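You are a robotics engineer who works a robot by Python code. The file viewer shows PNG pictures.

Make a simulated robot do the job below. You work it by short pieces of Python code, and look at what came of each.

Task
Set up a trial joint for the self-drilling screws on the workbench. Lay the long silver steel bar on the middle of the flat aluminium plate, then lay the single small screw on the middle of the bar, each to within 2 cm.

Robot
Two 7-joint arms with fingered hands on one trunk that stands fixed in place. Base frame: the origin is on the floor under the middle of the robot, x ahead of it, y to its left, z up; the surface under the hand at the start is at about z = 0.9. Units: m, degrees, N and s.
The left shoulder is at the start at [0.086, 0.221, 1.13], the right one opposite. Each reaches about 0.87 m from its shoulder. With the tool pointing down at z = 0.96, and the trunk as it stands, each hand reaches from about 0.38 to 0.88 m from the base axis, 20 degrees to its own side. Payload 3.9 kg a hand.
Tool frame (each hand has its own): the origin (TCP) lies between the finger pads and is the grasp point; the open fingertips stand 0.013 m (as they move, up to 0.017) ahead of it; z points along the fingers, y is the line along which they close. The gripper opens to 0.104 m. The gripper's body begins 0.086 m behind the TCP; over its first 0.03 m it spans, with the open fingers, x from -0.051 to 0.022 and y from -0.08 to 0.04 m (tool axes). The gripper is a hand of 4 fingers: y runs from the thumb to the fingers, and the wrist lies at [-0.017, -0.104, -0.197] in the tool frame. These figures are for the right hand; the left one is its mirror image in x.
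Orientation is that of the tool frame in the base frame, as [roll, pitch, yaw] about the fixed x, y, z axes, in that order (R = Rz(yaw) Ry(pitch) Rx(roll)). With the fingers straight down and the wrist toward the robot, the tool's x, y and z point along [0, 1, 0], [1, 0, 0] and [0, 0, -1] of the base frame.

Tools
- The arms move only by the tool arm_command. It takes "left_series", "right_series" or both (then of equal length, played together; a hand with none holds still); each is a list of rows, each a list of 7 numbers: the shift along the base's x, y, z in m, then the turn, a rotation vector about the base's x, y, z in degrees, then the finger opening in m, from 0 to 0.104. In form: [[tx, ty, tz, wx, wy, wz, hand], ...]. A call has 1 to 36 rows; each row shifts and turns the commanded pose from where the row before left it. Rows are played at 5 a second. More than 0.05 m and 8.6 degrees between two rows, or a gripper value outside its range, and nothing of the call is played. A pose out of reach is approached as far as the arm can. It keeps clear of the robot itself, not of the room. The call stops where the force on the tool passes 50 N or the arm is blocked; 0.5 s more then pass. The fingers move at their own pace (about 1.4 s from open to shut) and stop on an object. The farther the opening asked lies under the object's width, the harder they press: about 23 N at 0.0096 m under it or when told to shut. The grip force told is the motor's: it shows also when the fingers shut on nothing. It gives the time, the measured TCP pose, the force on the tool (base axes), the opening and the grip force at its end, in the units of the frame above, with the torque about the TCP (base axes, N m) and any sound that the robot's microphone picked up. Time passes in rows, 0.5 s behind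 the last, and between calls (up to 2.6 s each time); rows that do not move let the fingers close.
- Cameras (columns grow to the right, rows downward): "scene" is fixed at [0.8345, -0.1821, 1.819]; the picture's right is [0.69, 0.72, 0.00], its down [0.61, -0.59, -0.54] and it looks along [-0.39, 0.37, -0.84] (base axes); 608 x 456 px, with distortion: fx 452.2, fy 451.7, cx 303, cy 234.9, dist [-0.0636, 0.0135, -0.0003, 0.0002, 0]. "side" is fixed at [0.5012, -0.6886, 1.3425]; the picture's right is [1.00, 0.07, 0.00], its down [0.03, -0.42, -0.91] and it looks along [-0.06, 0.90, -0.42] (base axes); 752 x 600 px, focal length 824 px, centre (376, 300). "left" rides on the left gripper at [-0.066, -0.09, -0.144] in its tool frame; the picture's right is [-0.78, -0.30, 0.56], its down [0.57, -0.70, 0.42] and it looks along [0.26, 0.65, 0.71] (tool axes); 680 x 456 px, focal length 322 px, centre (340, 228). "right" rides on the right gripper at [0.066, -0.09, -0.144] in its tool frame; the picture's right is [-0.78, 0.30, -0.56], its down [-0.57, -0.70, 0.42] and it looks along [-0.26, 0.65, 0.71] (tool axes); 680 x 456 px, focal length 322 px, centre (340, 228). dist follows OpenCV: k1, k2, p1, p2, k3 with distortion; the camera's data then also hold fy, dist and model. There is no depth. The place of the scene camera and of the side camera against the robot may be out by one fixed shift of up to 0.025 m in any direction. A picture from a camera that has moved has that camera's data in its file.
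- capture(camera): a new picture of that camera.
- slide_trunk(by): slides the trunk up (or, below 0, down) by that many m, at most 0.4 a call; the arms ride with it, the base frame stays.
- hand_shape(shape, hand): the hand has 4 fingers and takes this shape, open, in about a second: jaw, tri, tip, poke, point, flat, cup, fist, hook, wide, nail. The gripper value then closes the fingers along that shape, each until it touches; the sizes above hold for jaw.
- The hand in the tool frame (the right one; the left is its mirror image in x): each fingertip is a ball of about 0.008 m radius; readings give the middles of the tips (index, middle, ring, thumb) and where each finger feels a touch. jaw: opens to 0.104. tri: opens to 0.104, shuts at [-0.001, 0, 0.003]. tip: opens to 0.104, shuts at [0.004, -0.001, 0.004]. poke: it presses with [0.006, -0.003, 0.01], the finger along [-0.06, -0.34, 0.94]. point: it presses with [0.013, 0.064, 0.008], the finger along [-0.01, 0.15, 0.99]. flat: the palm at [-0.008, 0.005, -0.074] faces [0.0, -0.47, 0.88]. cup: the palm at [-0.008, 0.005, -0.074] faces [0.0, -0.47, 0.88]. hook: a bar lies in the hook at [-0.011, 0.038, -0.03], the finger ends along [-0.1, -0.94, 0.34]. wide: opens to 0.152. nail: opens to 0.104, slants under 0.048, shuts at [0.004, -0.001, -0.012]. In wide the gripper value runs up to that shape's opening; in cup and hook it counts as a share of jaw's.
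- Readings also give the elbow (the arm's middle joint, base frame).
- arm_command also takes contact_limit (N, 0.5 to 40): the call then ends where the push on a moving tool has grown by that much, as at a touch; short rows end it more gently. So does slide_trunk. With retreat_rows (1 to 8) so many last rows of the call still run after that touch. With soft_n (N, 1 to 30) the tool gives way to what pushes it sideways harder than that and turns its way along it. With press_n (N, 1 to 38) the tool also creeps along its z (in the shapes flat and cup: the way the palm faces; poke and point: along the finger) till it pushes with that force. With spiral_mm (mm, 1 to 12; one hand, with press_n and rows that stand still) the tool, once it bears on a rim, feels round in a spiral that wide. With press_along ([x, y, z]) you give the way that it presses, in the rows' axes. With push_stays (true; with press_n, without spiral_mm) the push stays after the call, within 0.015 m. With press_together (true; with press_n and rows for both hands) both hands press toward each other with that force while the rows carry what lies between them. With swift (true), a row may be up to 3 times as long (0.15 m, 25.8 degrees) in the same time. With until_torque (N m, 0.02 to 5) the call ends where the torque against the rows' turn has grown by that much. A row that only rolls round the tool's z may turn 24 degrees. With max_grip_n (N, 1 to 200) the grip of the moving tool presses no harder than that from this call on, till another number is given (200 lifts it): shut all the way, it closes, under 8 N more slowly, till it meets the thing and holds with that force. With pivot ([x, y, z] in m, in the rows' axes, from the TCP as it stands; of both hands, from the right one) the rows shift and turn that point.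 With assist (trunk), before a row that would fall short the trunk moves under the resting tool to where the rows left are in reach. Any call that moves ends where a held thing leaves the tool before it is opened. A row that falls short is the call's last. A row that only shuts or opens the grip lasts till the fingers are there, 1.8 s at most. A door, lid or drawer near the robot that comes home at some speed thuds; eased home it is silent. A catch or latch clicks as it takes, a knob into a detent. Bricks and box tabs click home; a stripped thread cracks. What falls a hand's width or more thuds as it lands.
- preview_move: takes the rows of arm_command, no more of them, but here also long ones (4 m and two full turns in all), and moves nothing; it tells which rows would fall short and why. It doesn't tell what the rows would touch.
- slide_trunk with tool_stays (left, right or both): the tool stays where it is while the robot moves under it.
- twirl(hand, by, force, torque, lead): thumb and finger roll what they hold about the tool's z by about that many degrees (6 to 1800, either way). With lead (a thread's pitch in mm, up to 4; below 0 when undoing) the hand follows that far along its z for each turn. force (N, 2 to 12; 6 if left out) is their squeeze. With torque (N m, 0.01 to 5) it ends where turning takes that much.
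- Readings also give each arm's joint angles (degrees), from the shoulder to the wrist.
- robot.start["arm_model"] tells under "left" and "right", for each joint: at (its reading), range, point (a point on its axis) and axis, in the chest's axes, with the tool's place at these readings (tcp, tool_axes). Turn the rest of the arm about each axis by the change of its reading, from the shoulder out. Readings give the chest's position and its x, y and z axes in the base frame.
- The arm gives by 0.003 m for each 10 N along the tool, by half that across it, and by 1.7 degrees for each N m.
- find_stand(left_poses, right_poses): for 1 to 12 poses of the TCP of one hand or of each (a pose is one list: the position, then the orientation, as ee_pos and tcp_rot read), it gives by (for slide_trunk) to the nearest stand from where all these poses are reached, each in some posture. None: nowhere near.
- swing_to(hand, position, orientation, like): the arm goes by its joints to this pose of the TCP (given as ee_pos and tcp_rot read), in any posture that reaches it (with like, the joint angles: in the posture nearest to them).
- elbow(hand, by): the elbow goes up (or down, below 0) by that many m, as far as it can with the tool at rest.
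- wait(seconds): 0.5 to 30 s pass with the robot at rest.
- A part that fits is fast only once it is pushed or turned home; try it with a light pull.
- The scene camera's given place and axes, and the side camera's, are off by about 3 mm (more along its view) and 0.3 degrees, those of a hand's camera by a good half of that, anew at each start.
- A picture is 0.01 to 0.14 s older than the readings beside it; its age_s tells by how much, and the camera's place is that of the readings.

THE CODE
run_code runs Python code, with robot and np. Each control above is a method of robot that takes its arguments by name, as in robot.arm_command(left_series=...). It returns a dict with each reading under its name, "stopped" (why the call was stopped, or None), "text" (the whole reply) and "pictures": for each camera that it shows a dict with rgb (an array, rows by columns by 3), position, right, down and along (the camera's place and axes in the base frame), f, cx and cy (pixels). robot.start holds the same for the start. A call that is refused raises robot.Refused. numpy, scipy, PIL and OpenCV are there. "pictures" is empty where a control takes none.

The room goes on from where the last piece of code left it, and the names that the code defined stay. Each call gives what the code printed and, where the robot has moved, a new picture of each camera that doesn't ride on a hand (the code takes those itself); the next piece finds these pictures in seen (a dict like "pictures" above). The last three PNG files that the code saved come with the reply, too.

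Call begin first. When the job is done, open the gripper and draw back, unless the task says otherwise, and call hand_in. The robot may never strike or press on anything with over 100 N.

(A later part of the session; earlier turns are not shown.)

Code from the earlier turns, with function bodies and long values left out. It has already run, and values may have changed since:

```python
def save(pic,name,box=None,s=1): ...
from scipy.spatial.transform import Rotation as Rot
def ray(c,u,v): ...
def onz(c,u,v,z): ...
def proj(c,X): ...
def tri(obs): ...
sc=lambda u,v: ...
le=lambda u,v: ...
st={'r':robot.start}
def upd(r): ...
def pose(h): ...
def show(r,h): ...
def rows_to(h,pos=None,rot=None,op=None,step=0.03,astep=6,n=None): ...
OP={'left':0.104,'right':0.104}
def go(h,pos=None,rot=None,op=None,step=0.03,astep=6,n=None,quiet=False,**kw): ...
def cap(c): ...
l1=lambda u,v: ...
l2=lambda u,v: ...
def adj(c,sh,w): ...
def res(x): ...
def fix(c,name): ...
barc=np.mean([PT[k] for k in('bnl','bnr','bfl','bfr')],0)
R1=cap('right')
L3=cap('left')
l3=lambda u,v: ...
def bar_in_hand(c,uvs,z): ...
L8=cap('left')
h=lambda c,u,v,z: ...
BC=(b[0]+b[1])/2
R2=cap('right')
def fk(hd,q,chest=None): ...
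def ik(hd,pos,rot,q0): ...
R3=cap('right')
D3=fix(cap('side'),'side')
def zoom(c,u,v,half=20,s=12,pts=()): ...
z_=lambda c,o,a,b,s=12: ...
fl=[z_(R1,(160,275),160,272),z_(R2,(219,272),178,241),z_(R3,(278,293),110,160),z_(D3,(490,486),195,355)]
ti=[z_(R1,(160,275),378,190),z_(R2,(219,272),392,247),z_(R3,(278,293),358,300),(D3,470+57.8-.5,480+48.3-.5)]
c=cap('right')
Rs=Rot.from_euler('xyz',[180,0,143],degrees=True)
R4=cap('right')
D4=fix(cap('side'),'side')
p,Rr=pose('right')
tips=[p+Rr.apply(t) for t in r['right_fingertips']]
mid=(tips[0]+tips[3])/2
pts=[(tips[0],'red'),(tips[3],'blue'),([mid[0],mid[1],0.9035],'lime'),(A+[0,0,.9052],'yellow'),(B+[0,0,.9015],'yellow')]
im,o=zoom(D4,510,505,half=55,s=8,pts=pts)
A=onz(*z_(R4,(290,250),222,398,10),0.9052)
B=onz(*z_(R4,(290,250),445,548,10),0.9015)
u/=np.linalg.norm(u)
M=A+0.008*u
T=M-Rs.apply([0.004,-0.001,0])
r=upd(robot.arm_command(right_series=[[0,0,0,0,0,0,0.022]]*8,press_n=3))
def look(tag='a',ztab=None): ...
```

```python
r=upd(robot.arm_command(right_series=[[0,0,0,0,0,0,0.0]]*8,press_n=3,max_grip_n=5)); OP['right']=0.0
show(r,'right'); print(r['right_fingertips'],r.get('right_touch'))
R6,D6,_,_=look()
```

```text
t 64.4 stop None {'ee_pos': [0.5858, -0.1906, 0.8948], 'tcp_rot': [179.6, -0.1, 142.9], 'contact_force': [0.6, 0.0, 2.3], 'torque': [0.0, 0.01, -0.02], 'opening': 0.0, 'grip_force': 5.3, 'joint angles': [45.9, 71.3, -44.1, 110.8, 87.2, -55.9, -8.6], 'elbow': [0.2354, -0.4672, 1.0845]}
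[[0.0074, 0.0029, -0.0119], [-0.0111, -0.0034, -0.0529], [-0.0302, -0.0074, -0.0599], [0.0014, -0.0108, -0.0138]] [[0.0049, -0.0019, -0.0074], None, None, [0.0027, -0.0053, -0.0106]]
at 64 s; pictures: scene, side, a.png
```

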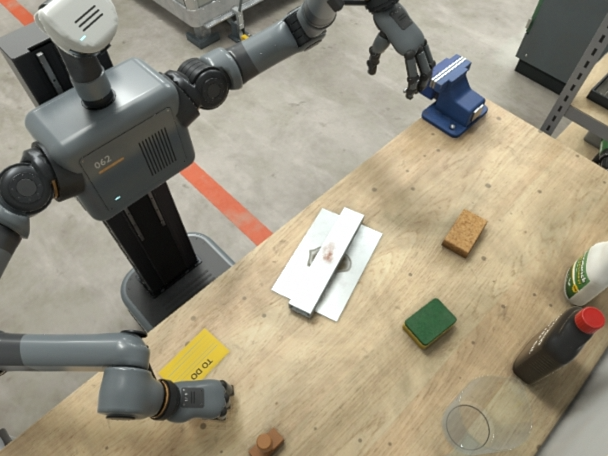

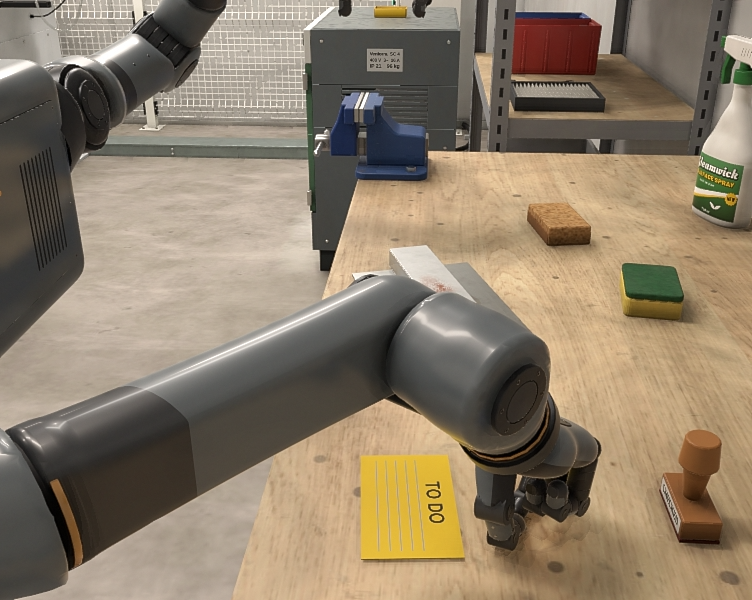

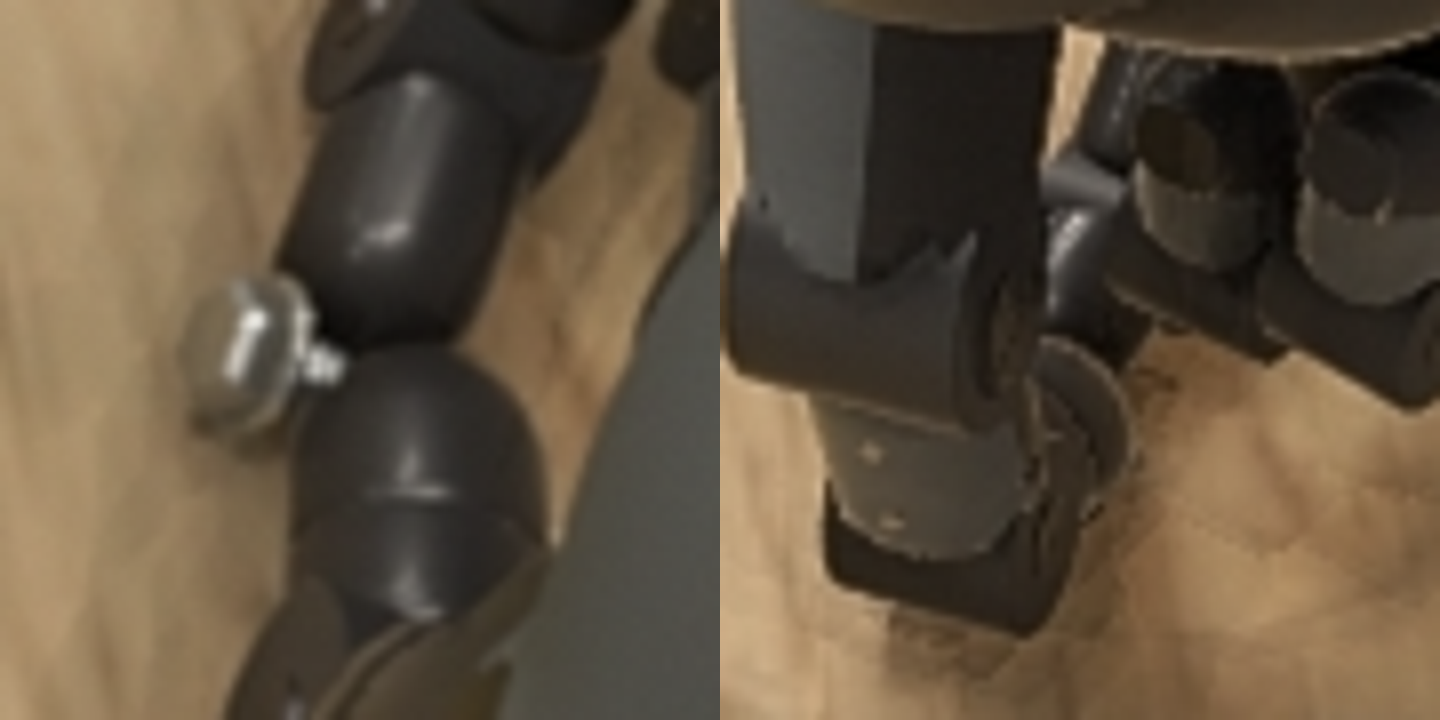

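```python
r=upd(robot.arm_command(right_series=[[0,0,0.008,0,0,0,0.0]])); show(r,'right'); print(r['right_fingertips'],r.get('right_touch'))
R7,D7,_,_=look('a')
```

```text
t 65.1 stop None {'ee_pos': [0.5858, -0.1913, 0.9022], 'tcp_rot': [179.6, -0.1, 142.9], 'contact_force': [0.0, -0.6, 0.0], 'torque': [0.01, -0.01, 0.05], 'opening': 0.0, 'grip_force': 5.0, 'joint angles': [46.4, 71.6, -43.6, 111.0, 87.7, -56.5, -8.4], 'elbow': [0.2346, -0.4686, 1.0862]}
[[0.0074, 0.0029, -0.0119], [-0.0106, -0.0023, -0.0552], [-0.0302, -0.0044, -0.0623], [0.0002, -0.0107, -0.0139]] [[0.0036, -0.0022, -0.0079], None, None, [0.0028, -0.0034, -0.0093]]
at 65 s; pictures: scene, side, a.png
```

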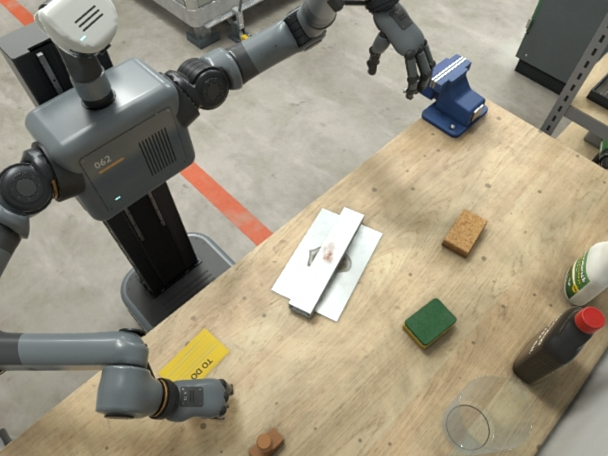

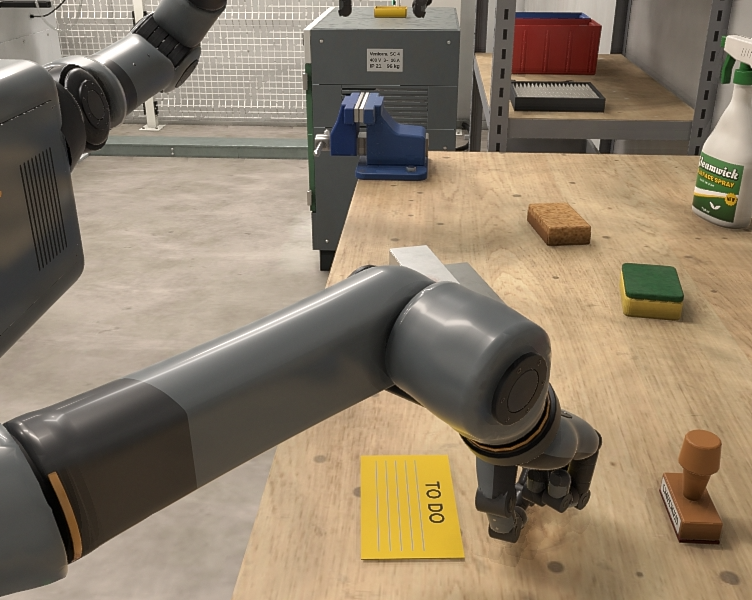

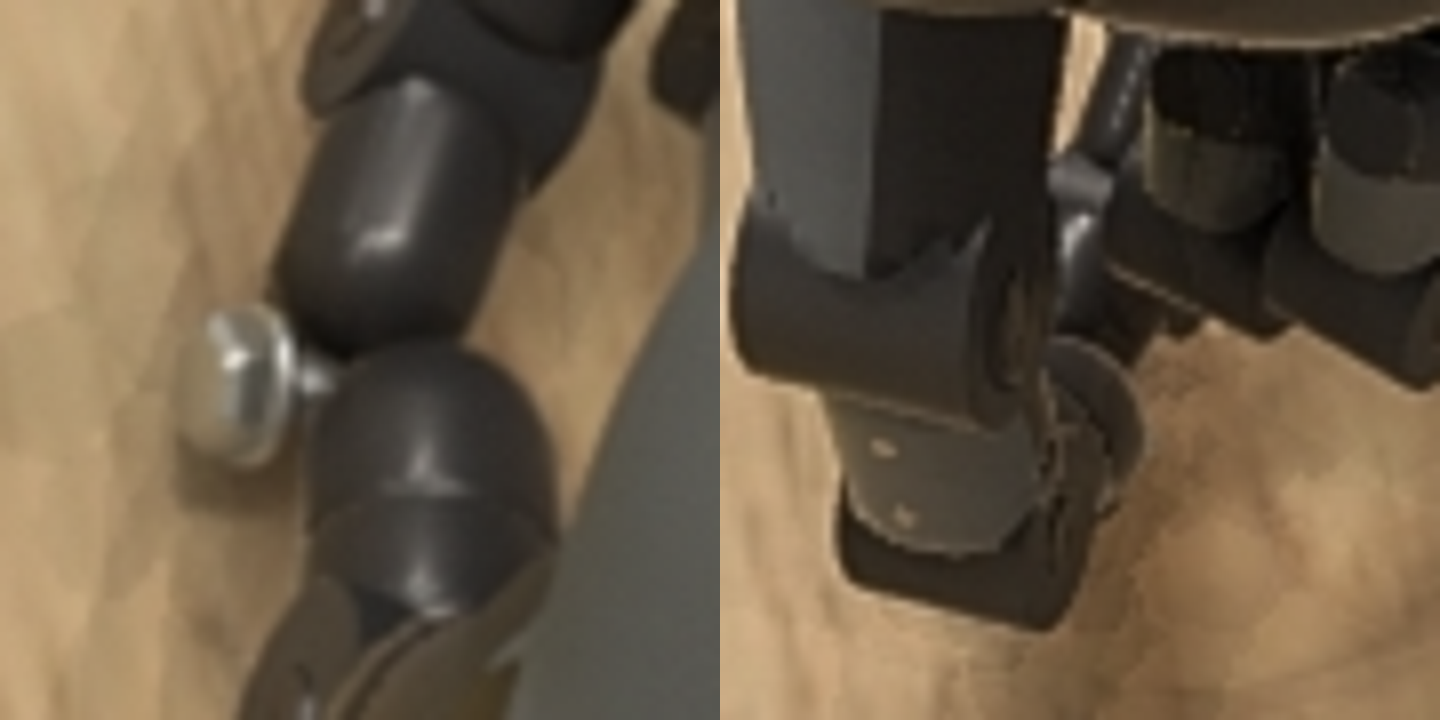

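```python
r=upd(robot.arm_command(right_series=[[0,0,0.008,0,0,0,0.0]])); show(r,'right'); print(r['right_fingertips'],r.get('right_touch'))
R8,D8,_,_=look('a')
r=upd(robot.wait(seconds=2)); print(r['right_fingertips'],r.get('right_touch'))
R9,D9,_,_=look('b')
```

```text
t 65.7 stop None {'ee_pos': [0.5855, -0.1913, 0.91], 'tcp_rot': [179.6, 0.0, 142.9], 'contact_force': [0.0, -0.2, -0.2], 'torque': [0.01, 0.03, 0.01], 'opening': 0.0, 'grip_force': 5.2, 'joint angles': [46.8, 72.1, -43.0, 111.2, 88.5, -57.3, -8.3], 'elbow': [0.2325, -0.4677, 1.0877]}
[[0.0074, 0.0029, -0.0119], [-0.0106, -0.0023, -0.0552], [-0.0302, -0.0044, -0.0623], [0.0002, -0.0107, -0.0139]] [[0.004, -0.002, -0.0082], None, None, [0.0029, -0.0035, -0.0093]]
[[0.0065, 0.0016, -0.0119], [-0.0106, -0.0023, -0.0552], [-0.0302, -0.0044, -0.0623], [0.0002, -0.0107, -0.0139]] [[0.0036, -0.0031, -0.008], None, None, [0.0034, -0.0048, -0.0095]]
at 68 s; pictures: scene, side, a.png, b.png
```

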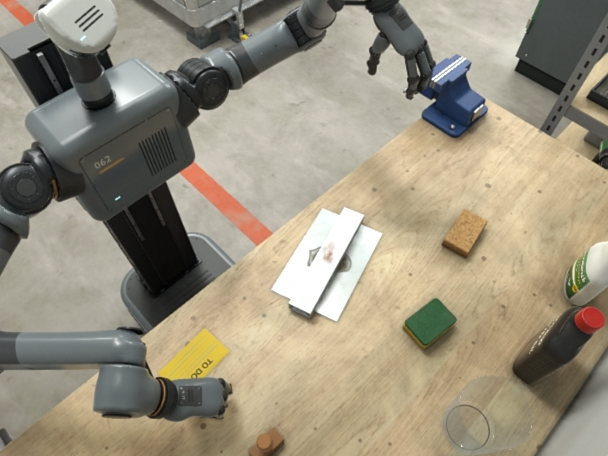

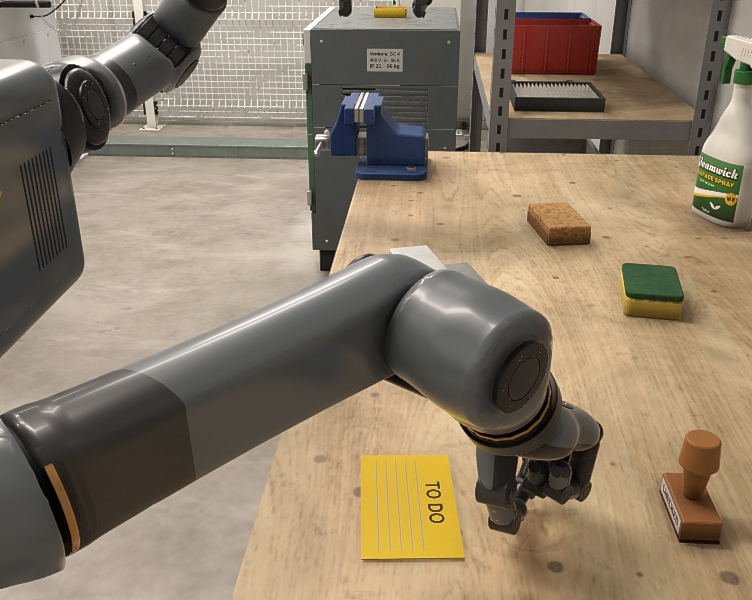

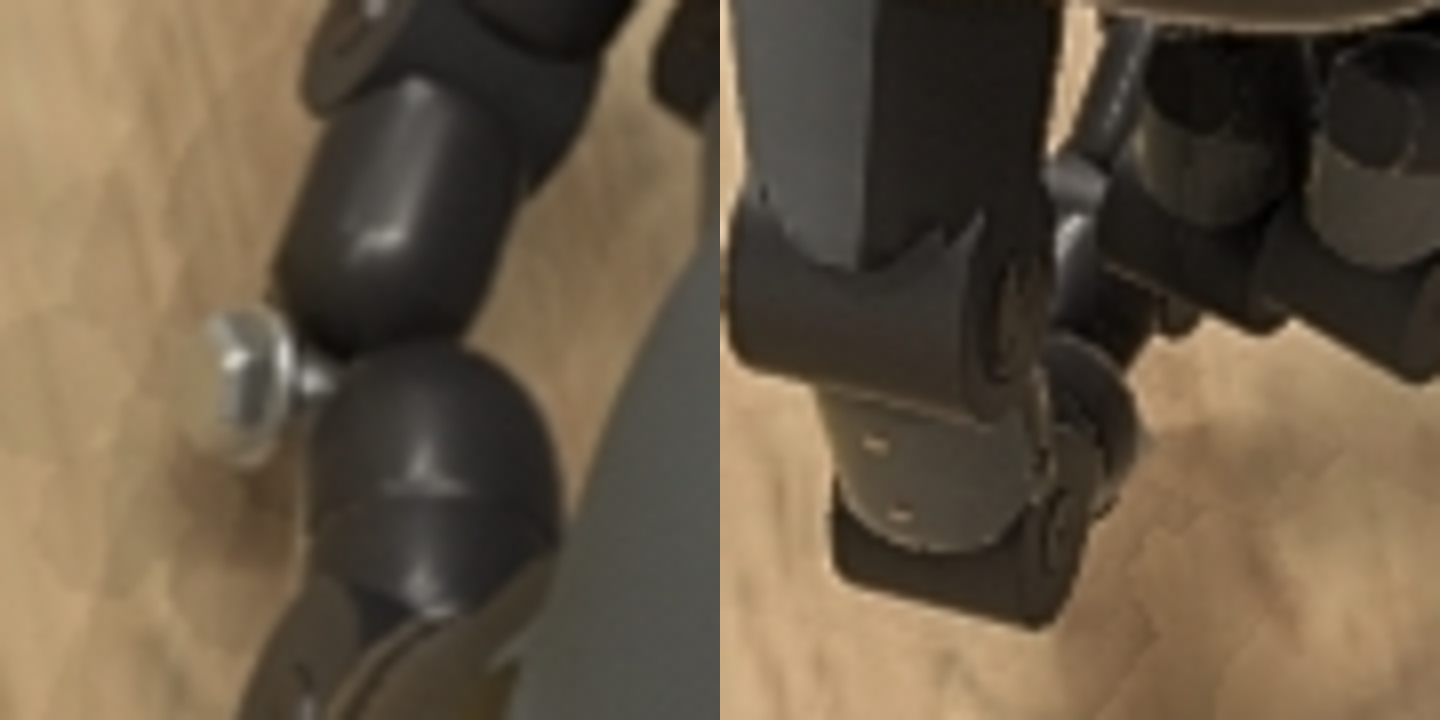

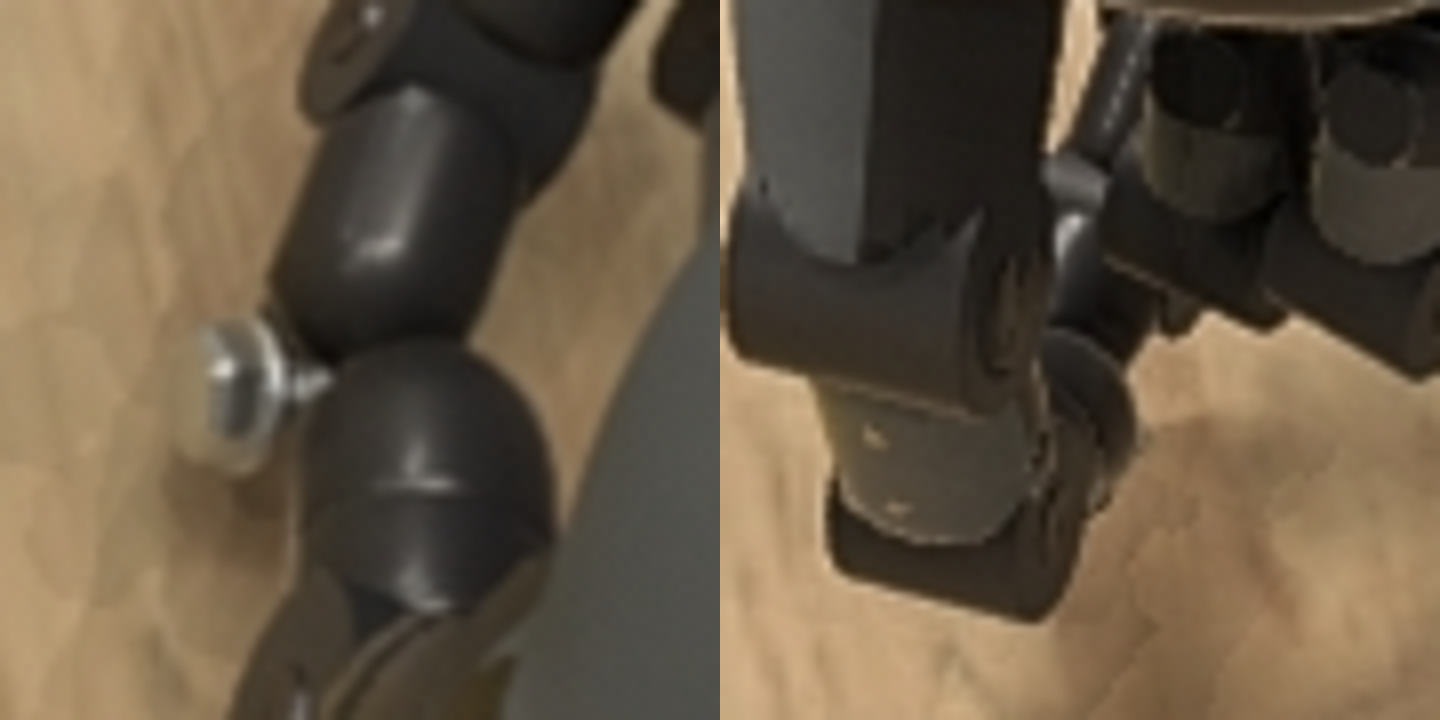

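```python
ims=[zoom(R9,335,292,half=25,s=8)[0]]
for i in range(3):
    r=upd(robot.wait(seconds=2)); print(r['right_fingertips'][0],r['right_fingertips'][3],r.get('right_touch'),r['right_grip_force'])
    ims.append(zoom(cap('right'),335,292,half=25,s=8)[0])
save(np.hstack(ims),'a.png')
```

```text
[0.0065, 0.0016, -0.0119] [0.0002, -0.0107, -0.0139] [[0.0036, -0.0029, -0.008], None, None, [0.0025, -0.0053, -0.0087]] 4.8
[0.0065, 0.0016, -0.0119] [0.0002, -0.0107, -0.0139] [[0.0034, -0.003, -0.0086], None, None, [0.003, -0.0051, -0.0094]] 5.4
[0.0065, 0.0016, -0.0119] [0.0002, -0.0107, -0.0139] [[0.0036, -0.0029, -0.0085], None, None, [0.0031, -0.0052, -0.0096]] 5.2
at 74 s; pictures: scene, side, a.png
```

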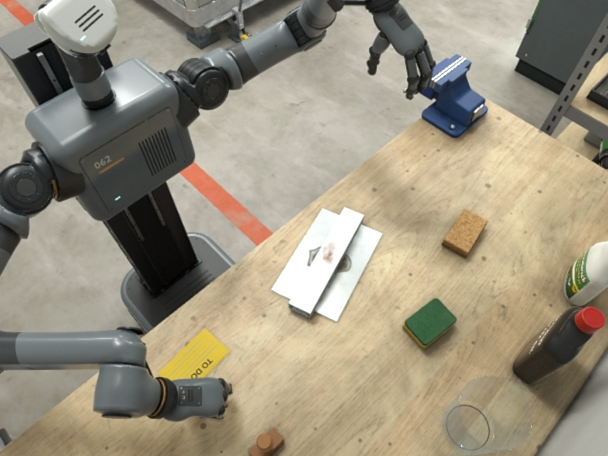

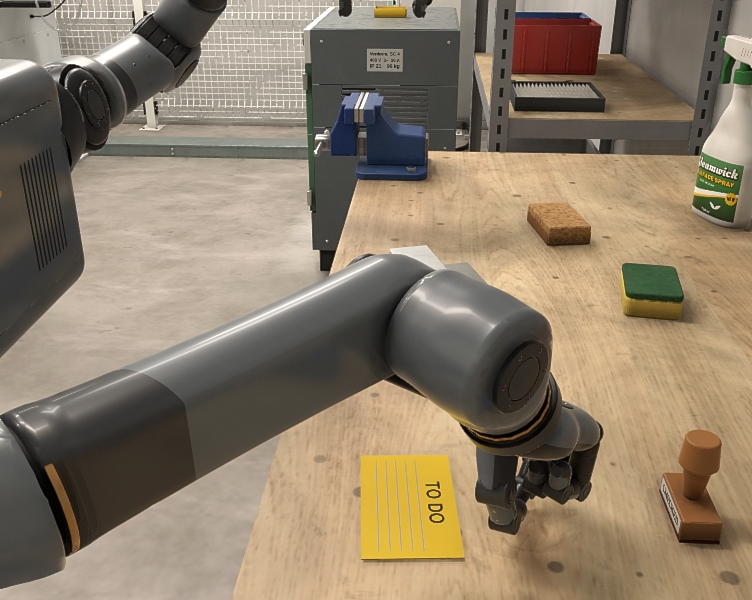

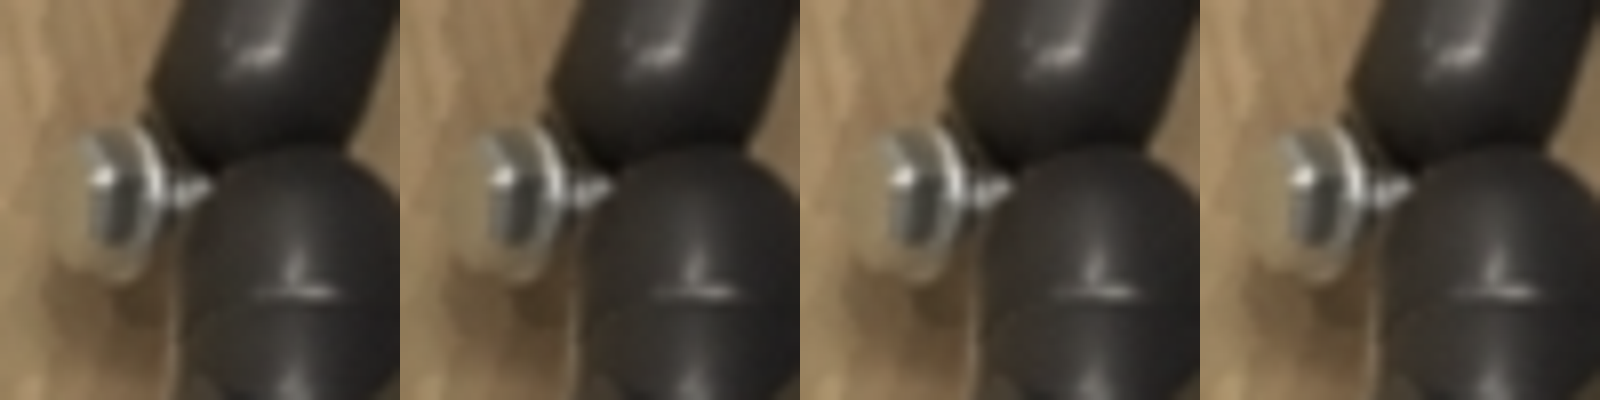

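```python
c=cap('right'); p,Rr=pose('right')
for dz in(0.004,0.006,0.008):
    f=Rr.inv().apply(onz(c,326.4,291.5,p[2]+dz)-p); s=Rr.inv().apply(onz(c,336,289.5,p[2]+0.006)-p); print(dz,f,s,np.degrees(np.arctan2(-(f-s)[1],(f-s)[0])))
# bar centre from right camera R3 (near end) and left views
e1=h(R3,410,46,0.928); e2=h(R3,514,62,0.928); print(e1,e2,(e1+e2)/2+0.14*np.array([np.cos(np.radians(108)),np.sin(np.radians(108)),0]),BC)
Rp=Rot.from_euler('xyz',[180,0,155],degrees=True)
Tp=np.array([0.5245,0.1895,0])-Rp.apply([0.005,-0.004,0]); print(Tp)
p,_=pose('right')
def path(pts,yaws,ns,op):
    rows=[]
    for i,n in enumerate(ns):
        d=(np.array(pts[i+1])-pts[i])/n
        rows+=[[*map(float,d),0,0,float((yaws[i+1]-yaws[i])/n),op]]*n
    return rows
rows=path([p,p+[0,0.005,0.003],[0.575,-0.10,0.925],[0.565,-0.045,0.947],[Tp[0]+0.002,Tp[1]-0.008,0.947],[Tp[0],Tp[1],0.947]],[143,143,146,148,155,155],[1,7,4,16,2],0.0)
print(len(rows)); print(robot.preview_move(right_series=rows+[[0,0,-0.025,0,0,0,0]])['text'])
```

```text
0.004 [ 0.0069 -0.0065 -0.004 ] [ 0.003  -0.0035 -0.006 ] 38.050326686146946
0.006 [ 0.0077 -0.0077 -0.006 ] [ 0.003  -0.0035 -0.006 ] 42.017359231079766
0.008 [ 0.0085 -0.0089 -0.008 ] [ 0.003  -0.0035 -0.006 ] 44.51740792556159
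[0.5478 0.0443 0.928 ] [0.5948 0.0597 0.928 ] [0.5281 0.1852 0.928 ] [0.5243 0.1879 0.928 ]
[0.5307 0.191  0.    ]
30
every row is in reach
right fingertips at the last pose, as now bent (base frame): [[0.526, 0.196, 0.934], [0.541, 0.184, 0.978], [0.557, 0.174, 0.984], [0.528, 0.182, 0.936]]
at 74 s; pictures: scene, side
```

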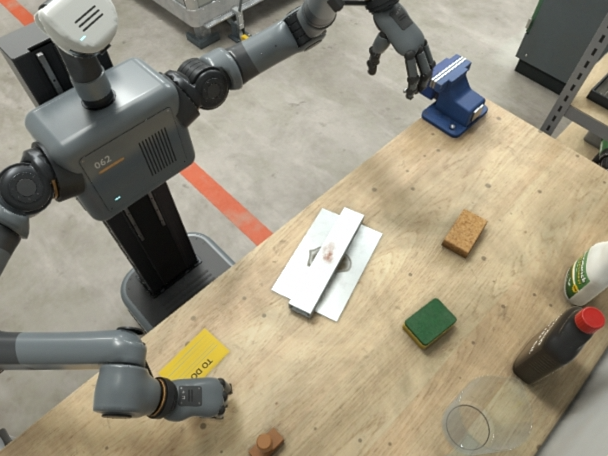

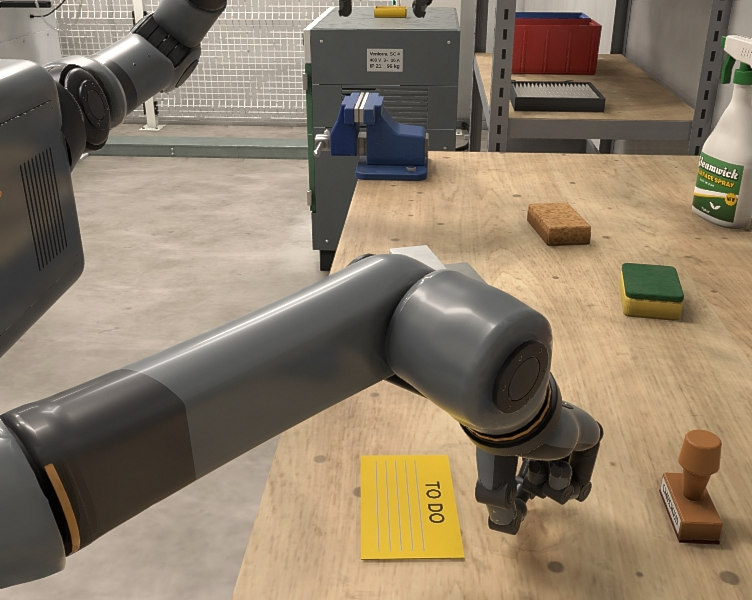

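```python
r=upd(robot.arm_command(right_series=rows)); show(r,'right'); print(r['right_fingertips'],r.get('right_touch'))
R10,D10,_,_=look('a'); save(R10,'b.png',s=2)
```

```text
t 80.1 stop None {'ee_pos': [0.5316, 0.1915, 0.9488], 'tcp_rot': [179.4, 0.0, 154.9], 'contact_force': [0.5, 0.5, -0.3], 'torque': [-0.02, -0.01, 0.01], 'opening': 0.0, 'grip_force': 4.5, 'joint angles': [75.8, 22.2, -62.2, 94.5, 66.2, -64.2, 20.3], 'elbow': [0.3775, -0.2335, 1.0807]}
[[0.0065, 0.0016, -0.0119], [-0.0106, -0.0023, -0.0552], [-0.0302, -0.0044, -0.0623], [-0.0001, -0.0099, -0.0133]] [[0.0044, -0.0025, -0.0072], None, None, [0.0033, -0.0043, -0.0088]]
at 80 s; pictures: scene, side, a.png, b.png
```

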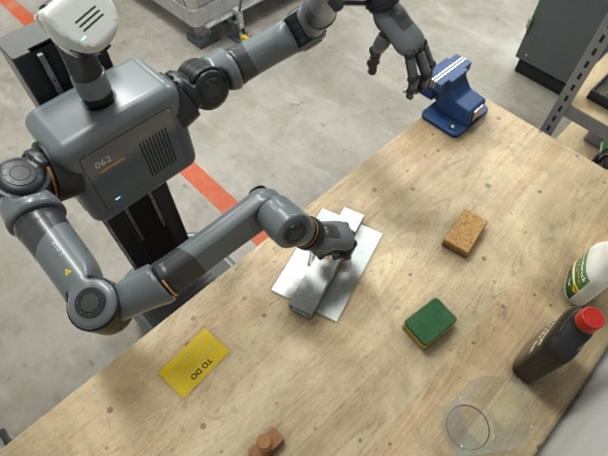

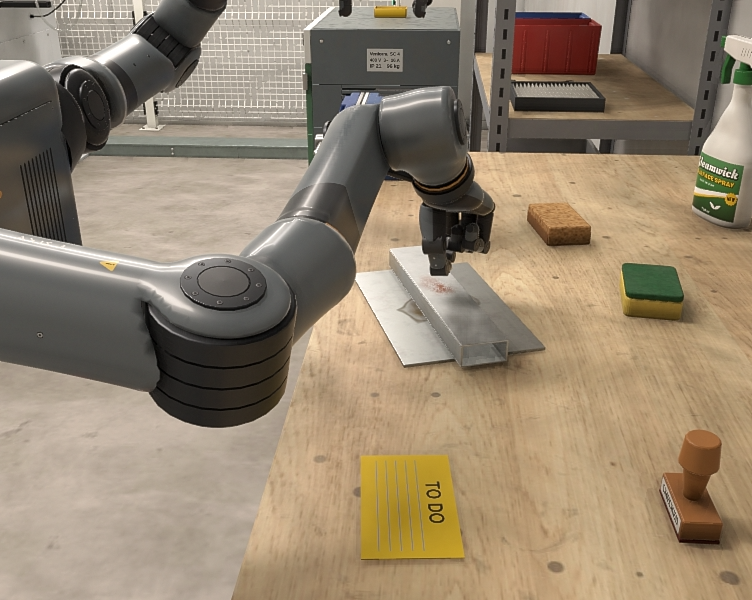

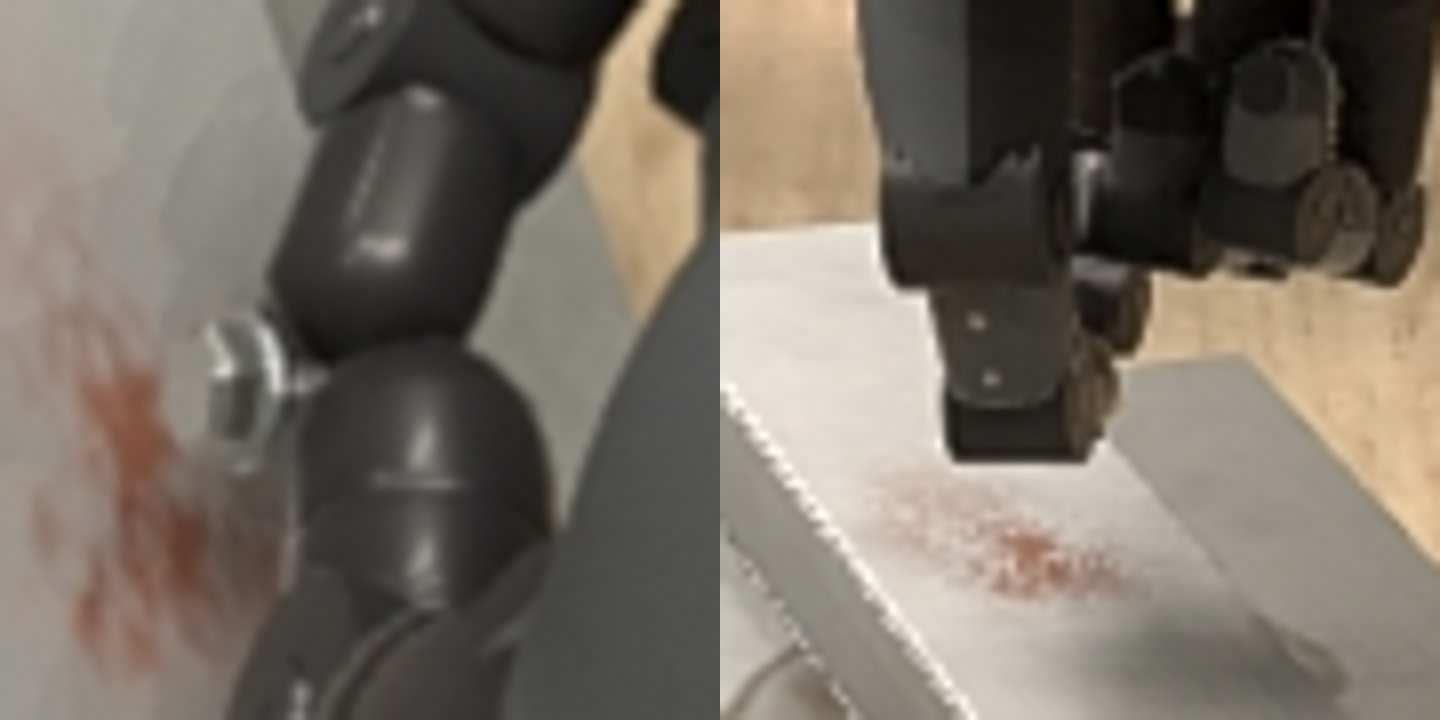

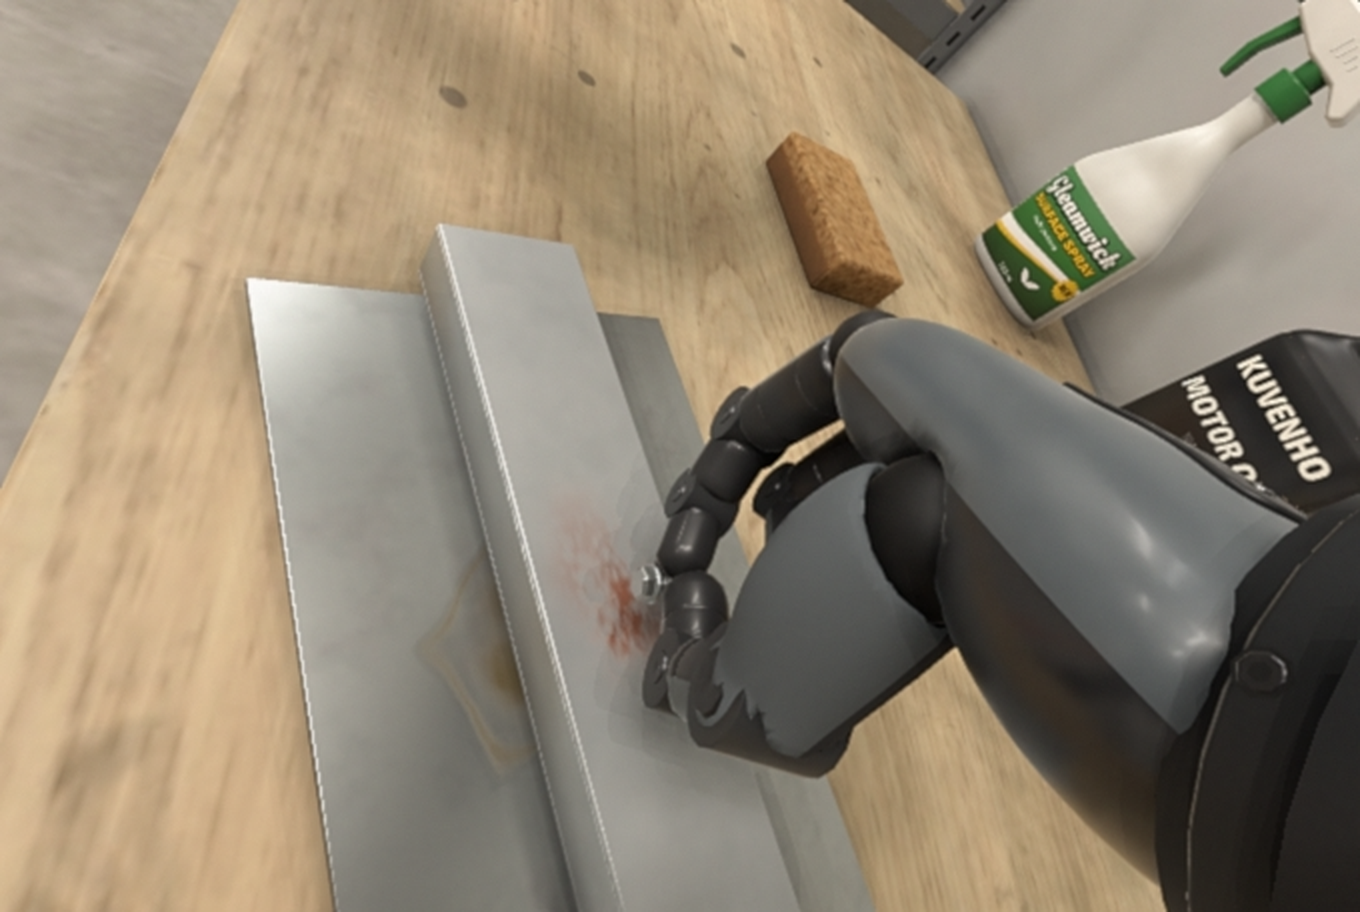

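```python
f1=h(R10,440,225,0.928); f2=h(R10,572,245,0.928); n1=h(R10,622,908,0.928); n2=h(R10,797,908,0.928)
d=(f1-n1)/np.linalg.norm(f1-n1)+(f2-n2)/np.linalg.norm(f2-n2); d/=np.linalg.norm(d)
print(f1,f2,np.linalg.norm(f1-f2),np.degrees(np.arctan2(d[1],d[0])))
BCr=(f1+f2)/2-0.141*d; print(BCr,'rust',h(R10,625,600,0.928),h(L8,1072,492,0.928),h(L3,760,635,0.925)-barc)
tg=(BCr+BC)/2
Tp=tg-Rp.apply([0.003,-0.0035,0]); print(Tp)
r=go('right',[Tp[0],Tp[1],0.933],Rp,step=0.004)
r=go('right',[Tp[0],Tp[1],0.920],Rp,step=0.001,contact_limit=1.5)
r=upd(robot.wait(seconds=0.6)); show(r,'right'); print(r['right_mean force'],r['right_fingertips'],r.get('right_touch'))
R11,D11,_,_=look('a')
```

```text
[0.4615 0.3102 0.928 ] [0.5088 0.3268 0.928 ] 0.05009562798230672 108.33002503424778
[0.5295 0.1846 0.928 ] rust [0.5282 0.1918 0.928 ] [0.5251 0.189  0.928 ] [0.0005 0.0009 0.0039]
[0.5311 0.1882 0.928 ]
t 81.5 stop None {'ee_pos': [0.5315, 0.1886, 0.9311], 'tcp_rot': [179.9, -0.2, 155.3], 'contact_force': [-0.1, -0.7, 0.0], 'torque': [0.04, -0.01, 0.01], 'opening': 0.0, 'grip_force': 4.7, 'joint angles': [74.3, 22.2, -63.2, 94.3, 65.7, -63.2, 19.3], 'elbow': [0.371, -0.2355, 1.0711]}
t 83.6 stop stopped in row 8 (right hand): the force on the tool changed by as much as was asked; the commanded pose now lies on the row's line, as far along as the tool got {'ee_pos': [0.5312, 0.1878, 0.9269], 'tcp_rot': [-179.6, -0.5, 155.0], 'contact_force': [0.0, 0.3, 0.8], 'torque': [0.01, 0.02, 0.01], 'opening': 0.0, 'grip_force': 4.7, 'joint angles': [74.2, 22.0, -63.5, 94.0, 65.4, -63.4, 19.8], 'elbow': [0.3735, -0.2349, 1.0673]}
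t 84.2 stop None {'ee_pos': [0.5312, 0.1878, 0.927], 'tcp_rot': [-179.6, -0.5, 155.0], 'contact_force': [-0.3, -0.3, 2.0], 'torque': [-0.02, 0.03, 0.02], 'opening': 0.0, 'grip_force': 5.2, 'joint angles': [74.2, 22.0, -63.5, 94.0, 65.4, -63.4, 19.8], 'elbow': [0.3735, -0.2349, 1.0673]}
[-0.41, -0.25, 0.91] [[0.0065, 0.0016, -0.0119], [-0.0106, -0.0023, -0.0552], [-0.0302, -0.0044, -0.0623], [-0.0001, -0.0099, -0.0133]] [[0.0044, -0.0038, -0.0068], None, None, [0.0032, -0.0048, -0.009]]
at 84 s; pictures: scene, side, a.png
```

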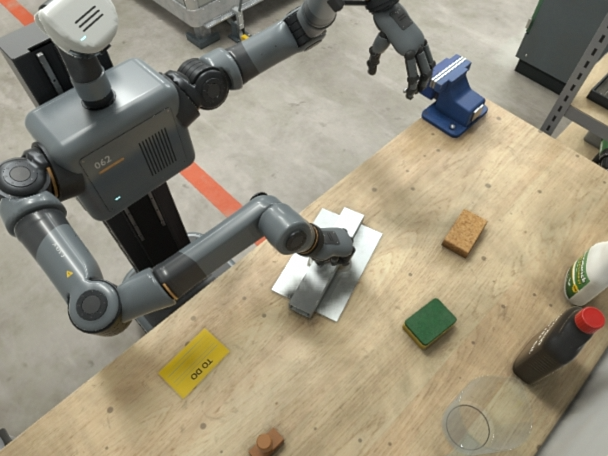

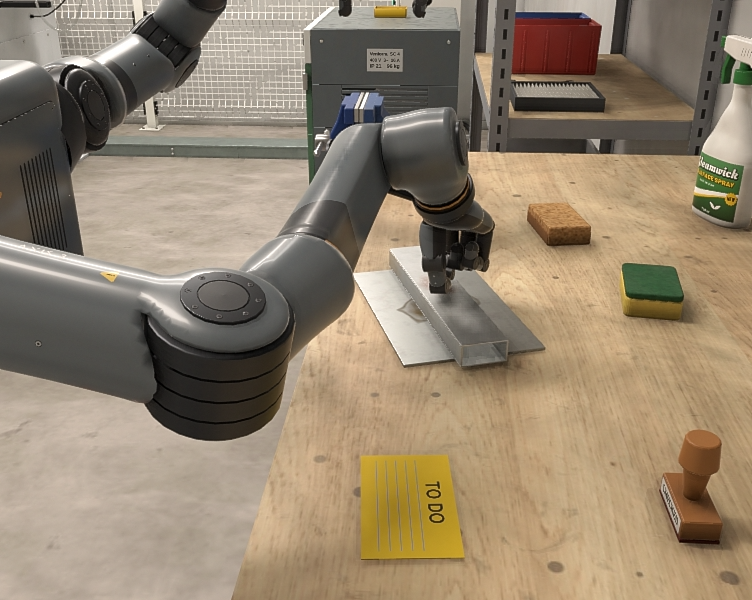

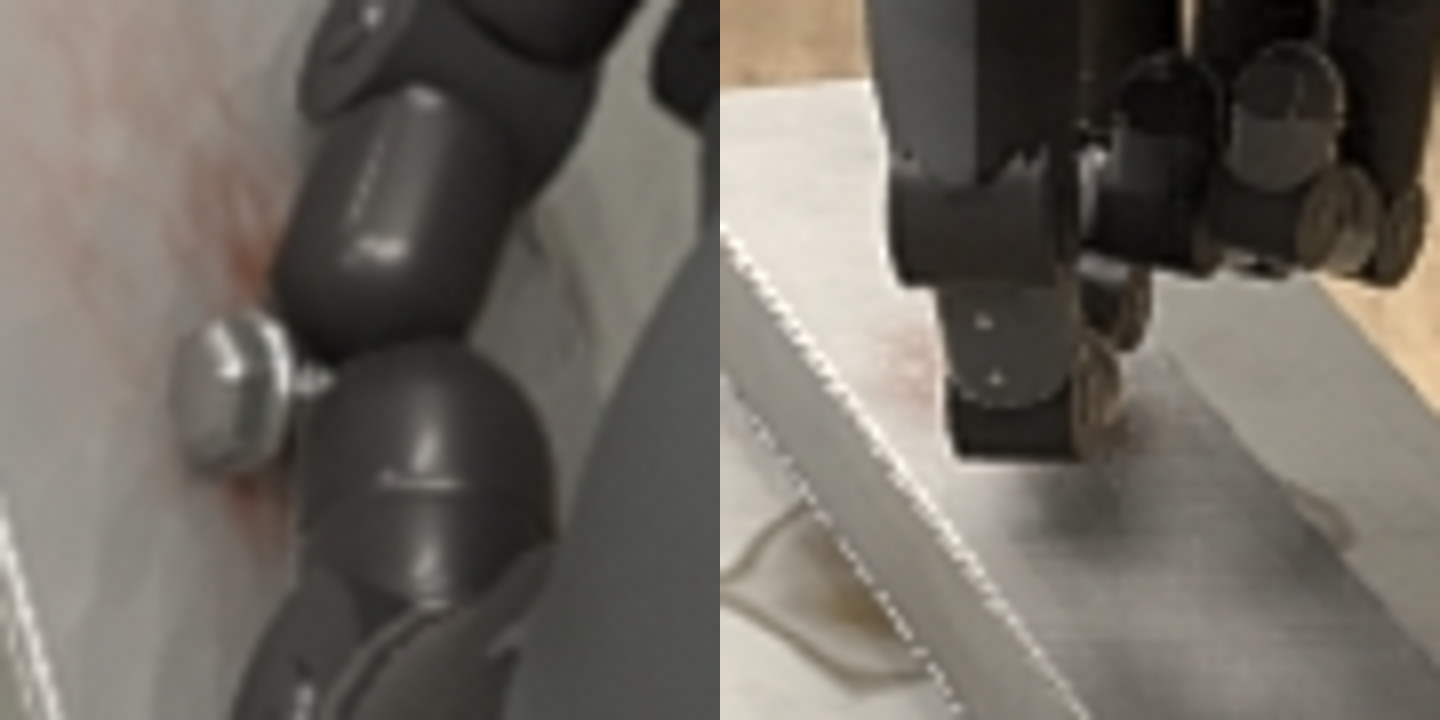

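```python
ims=[]
for o in (0.004,0.008,0.013):
    r=upd(robot.arm_command(right_series=[[0,0,0,0,0,0,o]]*2)); OP['right']=o
    print(o,r['stopped'],r['right_ee_pos'],r['right_opening'],r['right_fingertips'][0],r['right_fingertips'][3],r.get('right_touch'),r['right_contact_force'])
    ims.append(zoom(cap('right'),338,290,half=40,s=6)[0])
save(np.hstack(ims),'a.png')
```

```text
0.004 None [0.5313, 0.1878, 0.9266] 0.005 [0.0082, 0.0088, -0.0129] [0.0009, -0.0112, -0.0129] None [-0.2, 0.1, -0.5]
0.008 None [0.5313, 0.1878, 0.9266] 0.0081 [0.0076, 0.011, -0.0119] [0.0011, -0.0132, -0.0131] None [0.0, -1.2, 0.1]
0.013 None [0.5313, 0.1878, 0.9266] 0.012 [0.0077, 0.0133, -0.0118] [0.0014, -0.0145, -0.0135] None [-0.9, -0.5, 0.5]
at 87 s; pictures: scene, side, a.png
```

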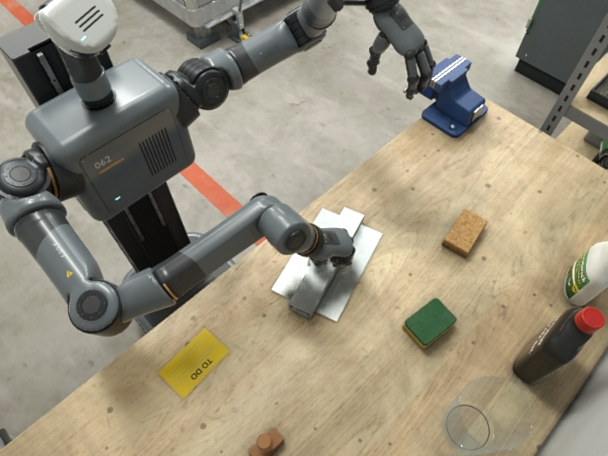

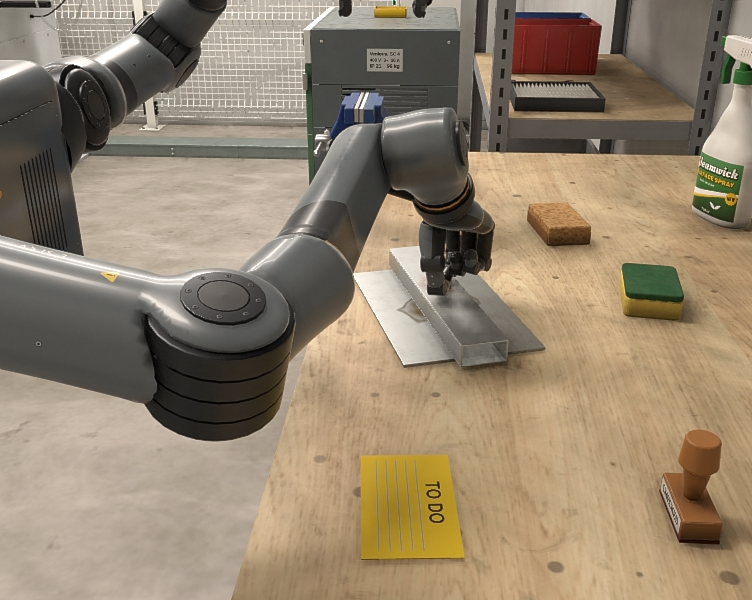

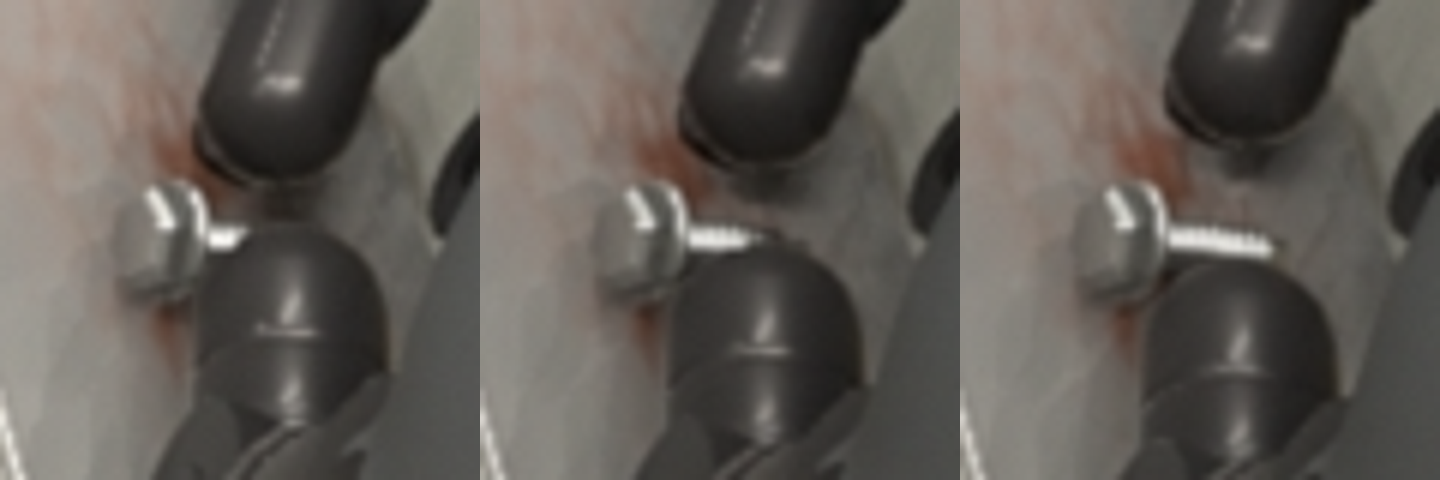

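```python
r=upd(robot.arm_command(right_series=[[0,0,0,0,0,0,0.02]]*2)); OP['right']=0.02; print(r.get('right_touch'))
r=upd(robot.arm_command(right_series=[[0,0,0.003,0,0,0,0.02]]*3+[[0,0,0.008,0,0,0,0.02]]*4+[[0,0,0.015,0,0,0,0.02]]*3)); show(r,'right')
R12=cap('right'); save(R12,'a.png',s=2)
r=go('right',[0.56,-0.02,1.08],[180,0,140],step=0.025)
r=go('right',[0.53,-0.24,1.20],[180,0,120],step=0.03)
r=upd(robot.hand_shape(shape='jaw',hand='right')); OP['right']=0.104
r=upd(robot.wait(seconds=3)); show(r,'right')
S13=fix(cap('scene'),'scene'); D13=fix(cap('side'),'side')
im,o=zoom(S13,327,262,half=70,s=7); print(o); save(im,'b.png')
im,o=zoom(D13,447,300,half=105,s=5); print(o); save(im,'c.png')
```

```text
None
t 90.3 stop None {'ee_pos': [0.5311, 0.1885, 1.0122], 'tcp_rot': [-179.6, -0.3, 154.9], 'contact_force': [-0.1, 0.2, -0.6], 'torque': [0.01, 0.0, 0.02], 'opening': 0.0197, 'grip_force': 0.0, 'joint angles': [81.0, 22.4, -56.6, 93.3, 72.1, -70.8, 19.4], 'elbow': [0.3783, -0.2291, 1.1076]}
t 92.7 stop None {'ee_pos': [0.5607, -0.0195, 1.0797], 'tcp_rot': [180.0, 0.1, 140.4], 'contact_force': [-0.2, -0.2, 0.2], 'torque': [-0.04, -0.01, -0.01], 'opening': 0.0197, 'grip_force': 0.1, 'joint angles': [70.6, 51.4, -41.0, 112.0, 79.9, -79.6, 21.2], 'elbow': [0.3321, -0.3791, 1.123]}
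t 94.9 stop None {'ee_pos': [0.5299, -0.2411, 1.2014], 'tcp_rot': [179.8, -0.1, 120.0], 'contact_force': [-0.2, 0.4, 0.3], 'torque': [0.0, 0.01, 0.01], 'opening': 0.0197, 'grip_force': 0.1, 'joint angles': [64.7, 80.2, -18.5, 111.6, 98.0, -91.4, 20.1], 'elbow': [0.2284, -0.4703, 1.1759]}
t 99.0 stop None {'ee_pos': [0.5299, -0.241, 1.2012], 'tcp_rot': [179.9, 0.2, 119.7], 'contact_force': [0.0, 0.7, 0.1], 'torque': [0.0, 0.03, 0.01], 'opening': 0.0972, 'grip_force': 0.1, 'joint angles': [64.7, 80.2, -18.5, 111.8, 97.9, -91.5, 20.4], 'elbow': [0.2284, -0.4703, 1.1759]}
(257, 192)
(342, 195)
at 100 s; pictures: scene, side, a.png, b.png, c.png
```

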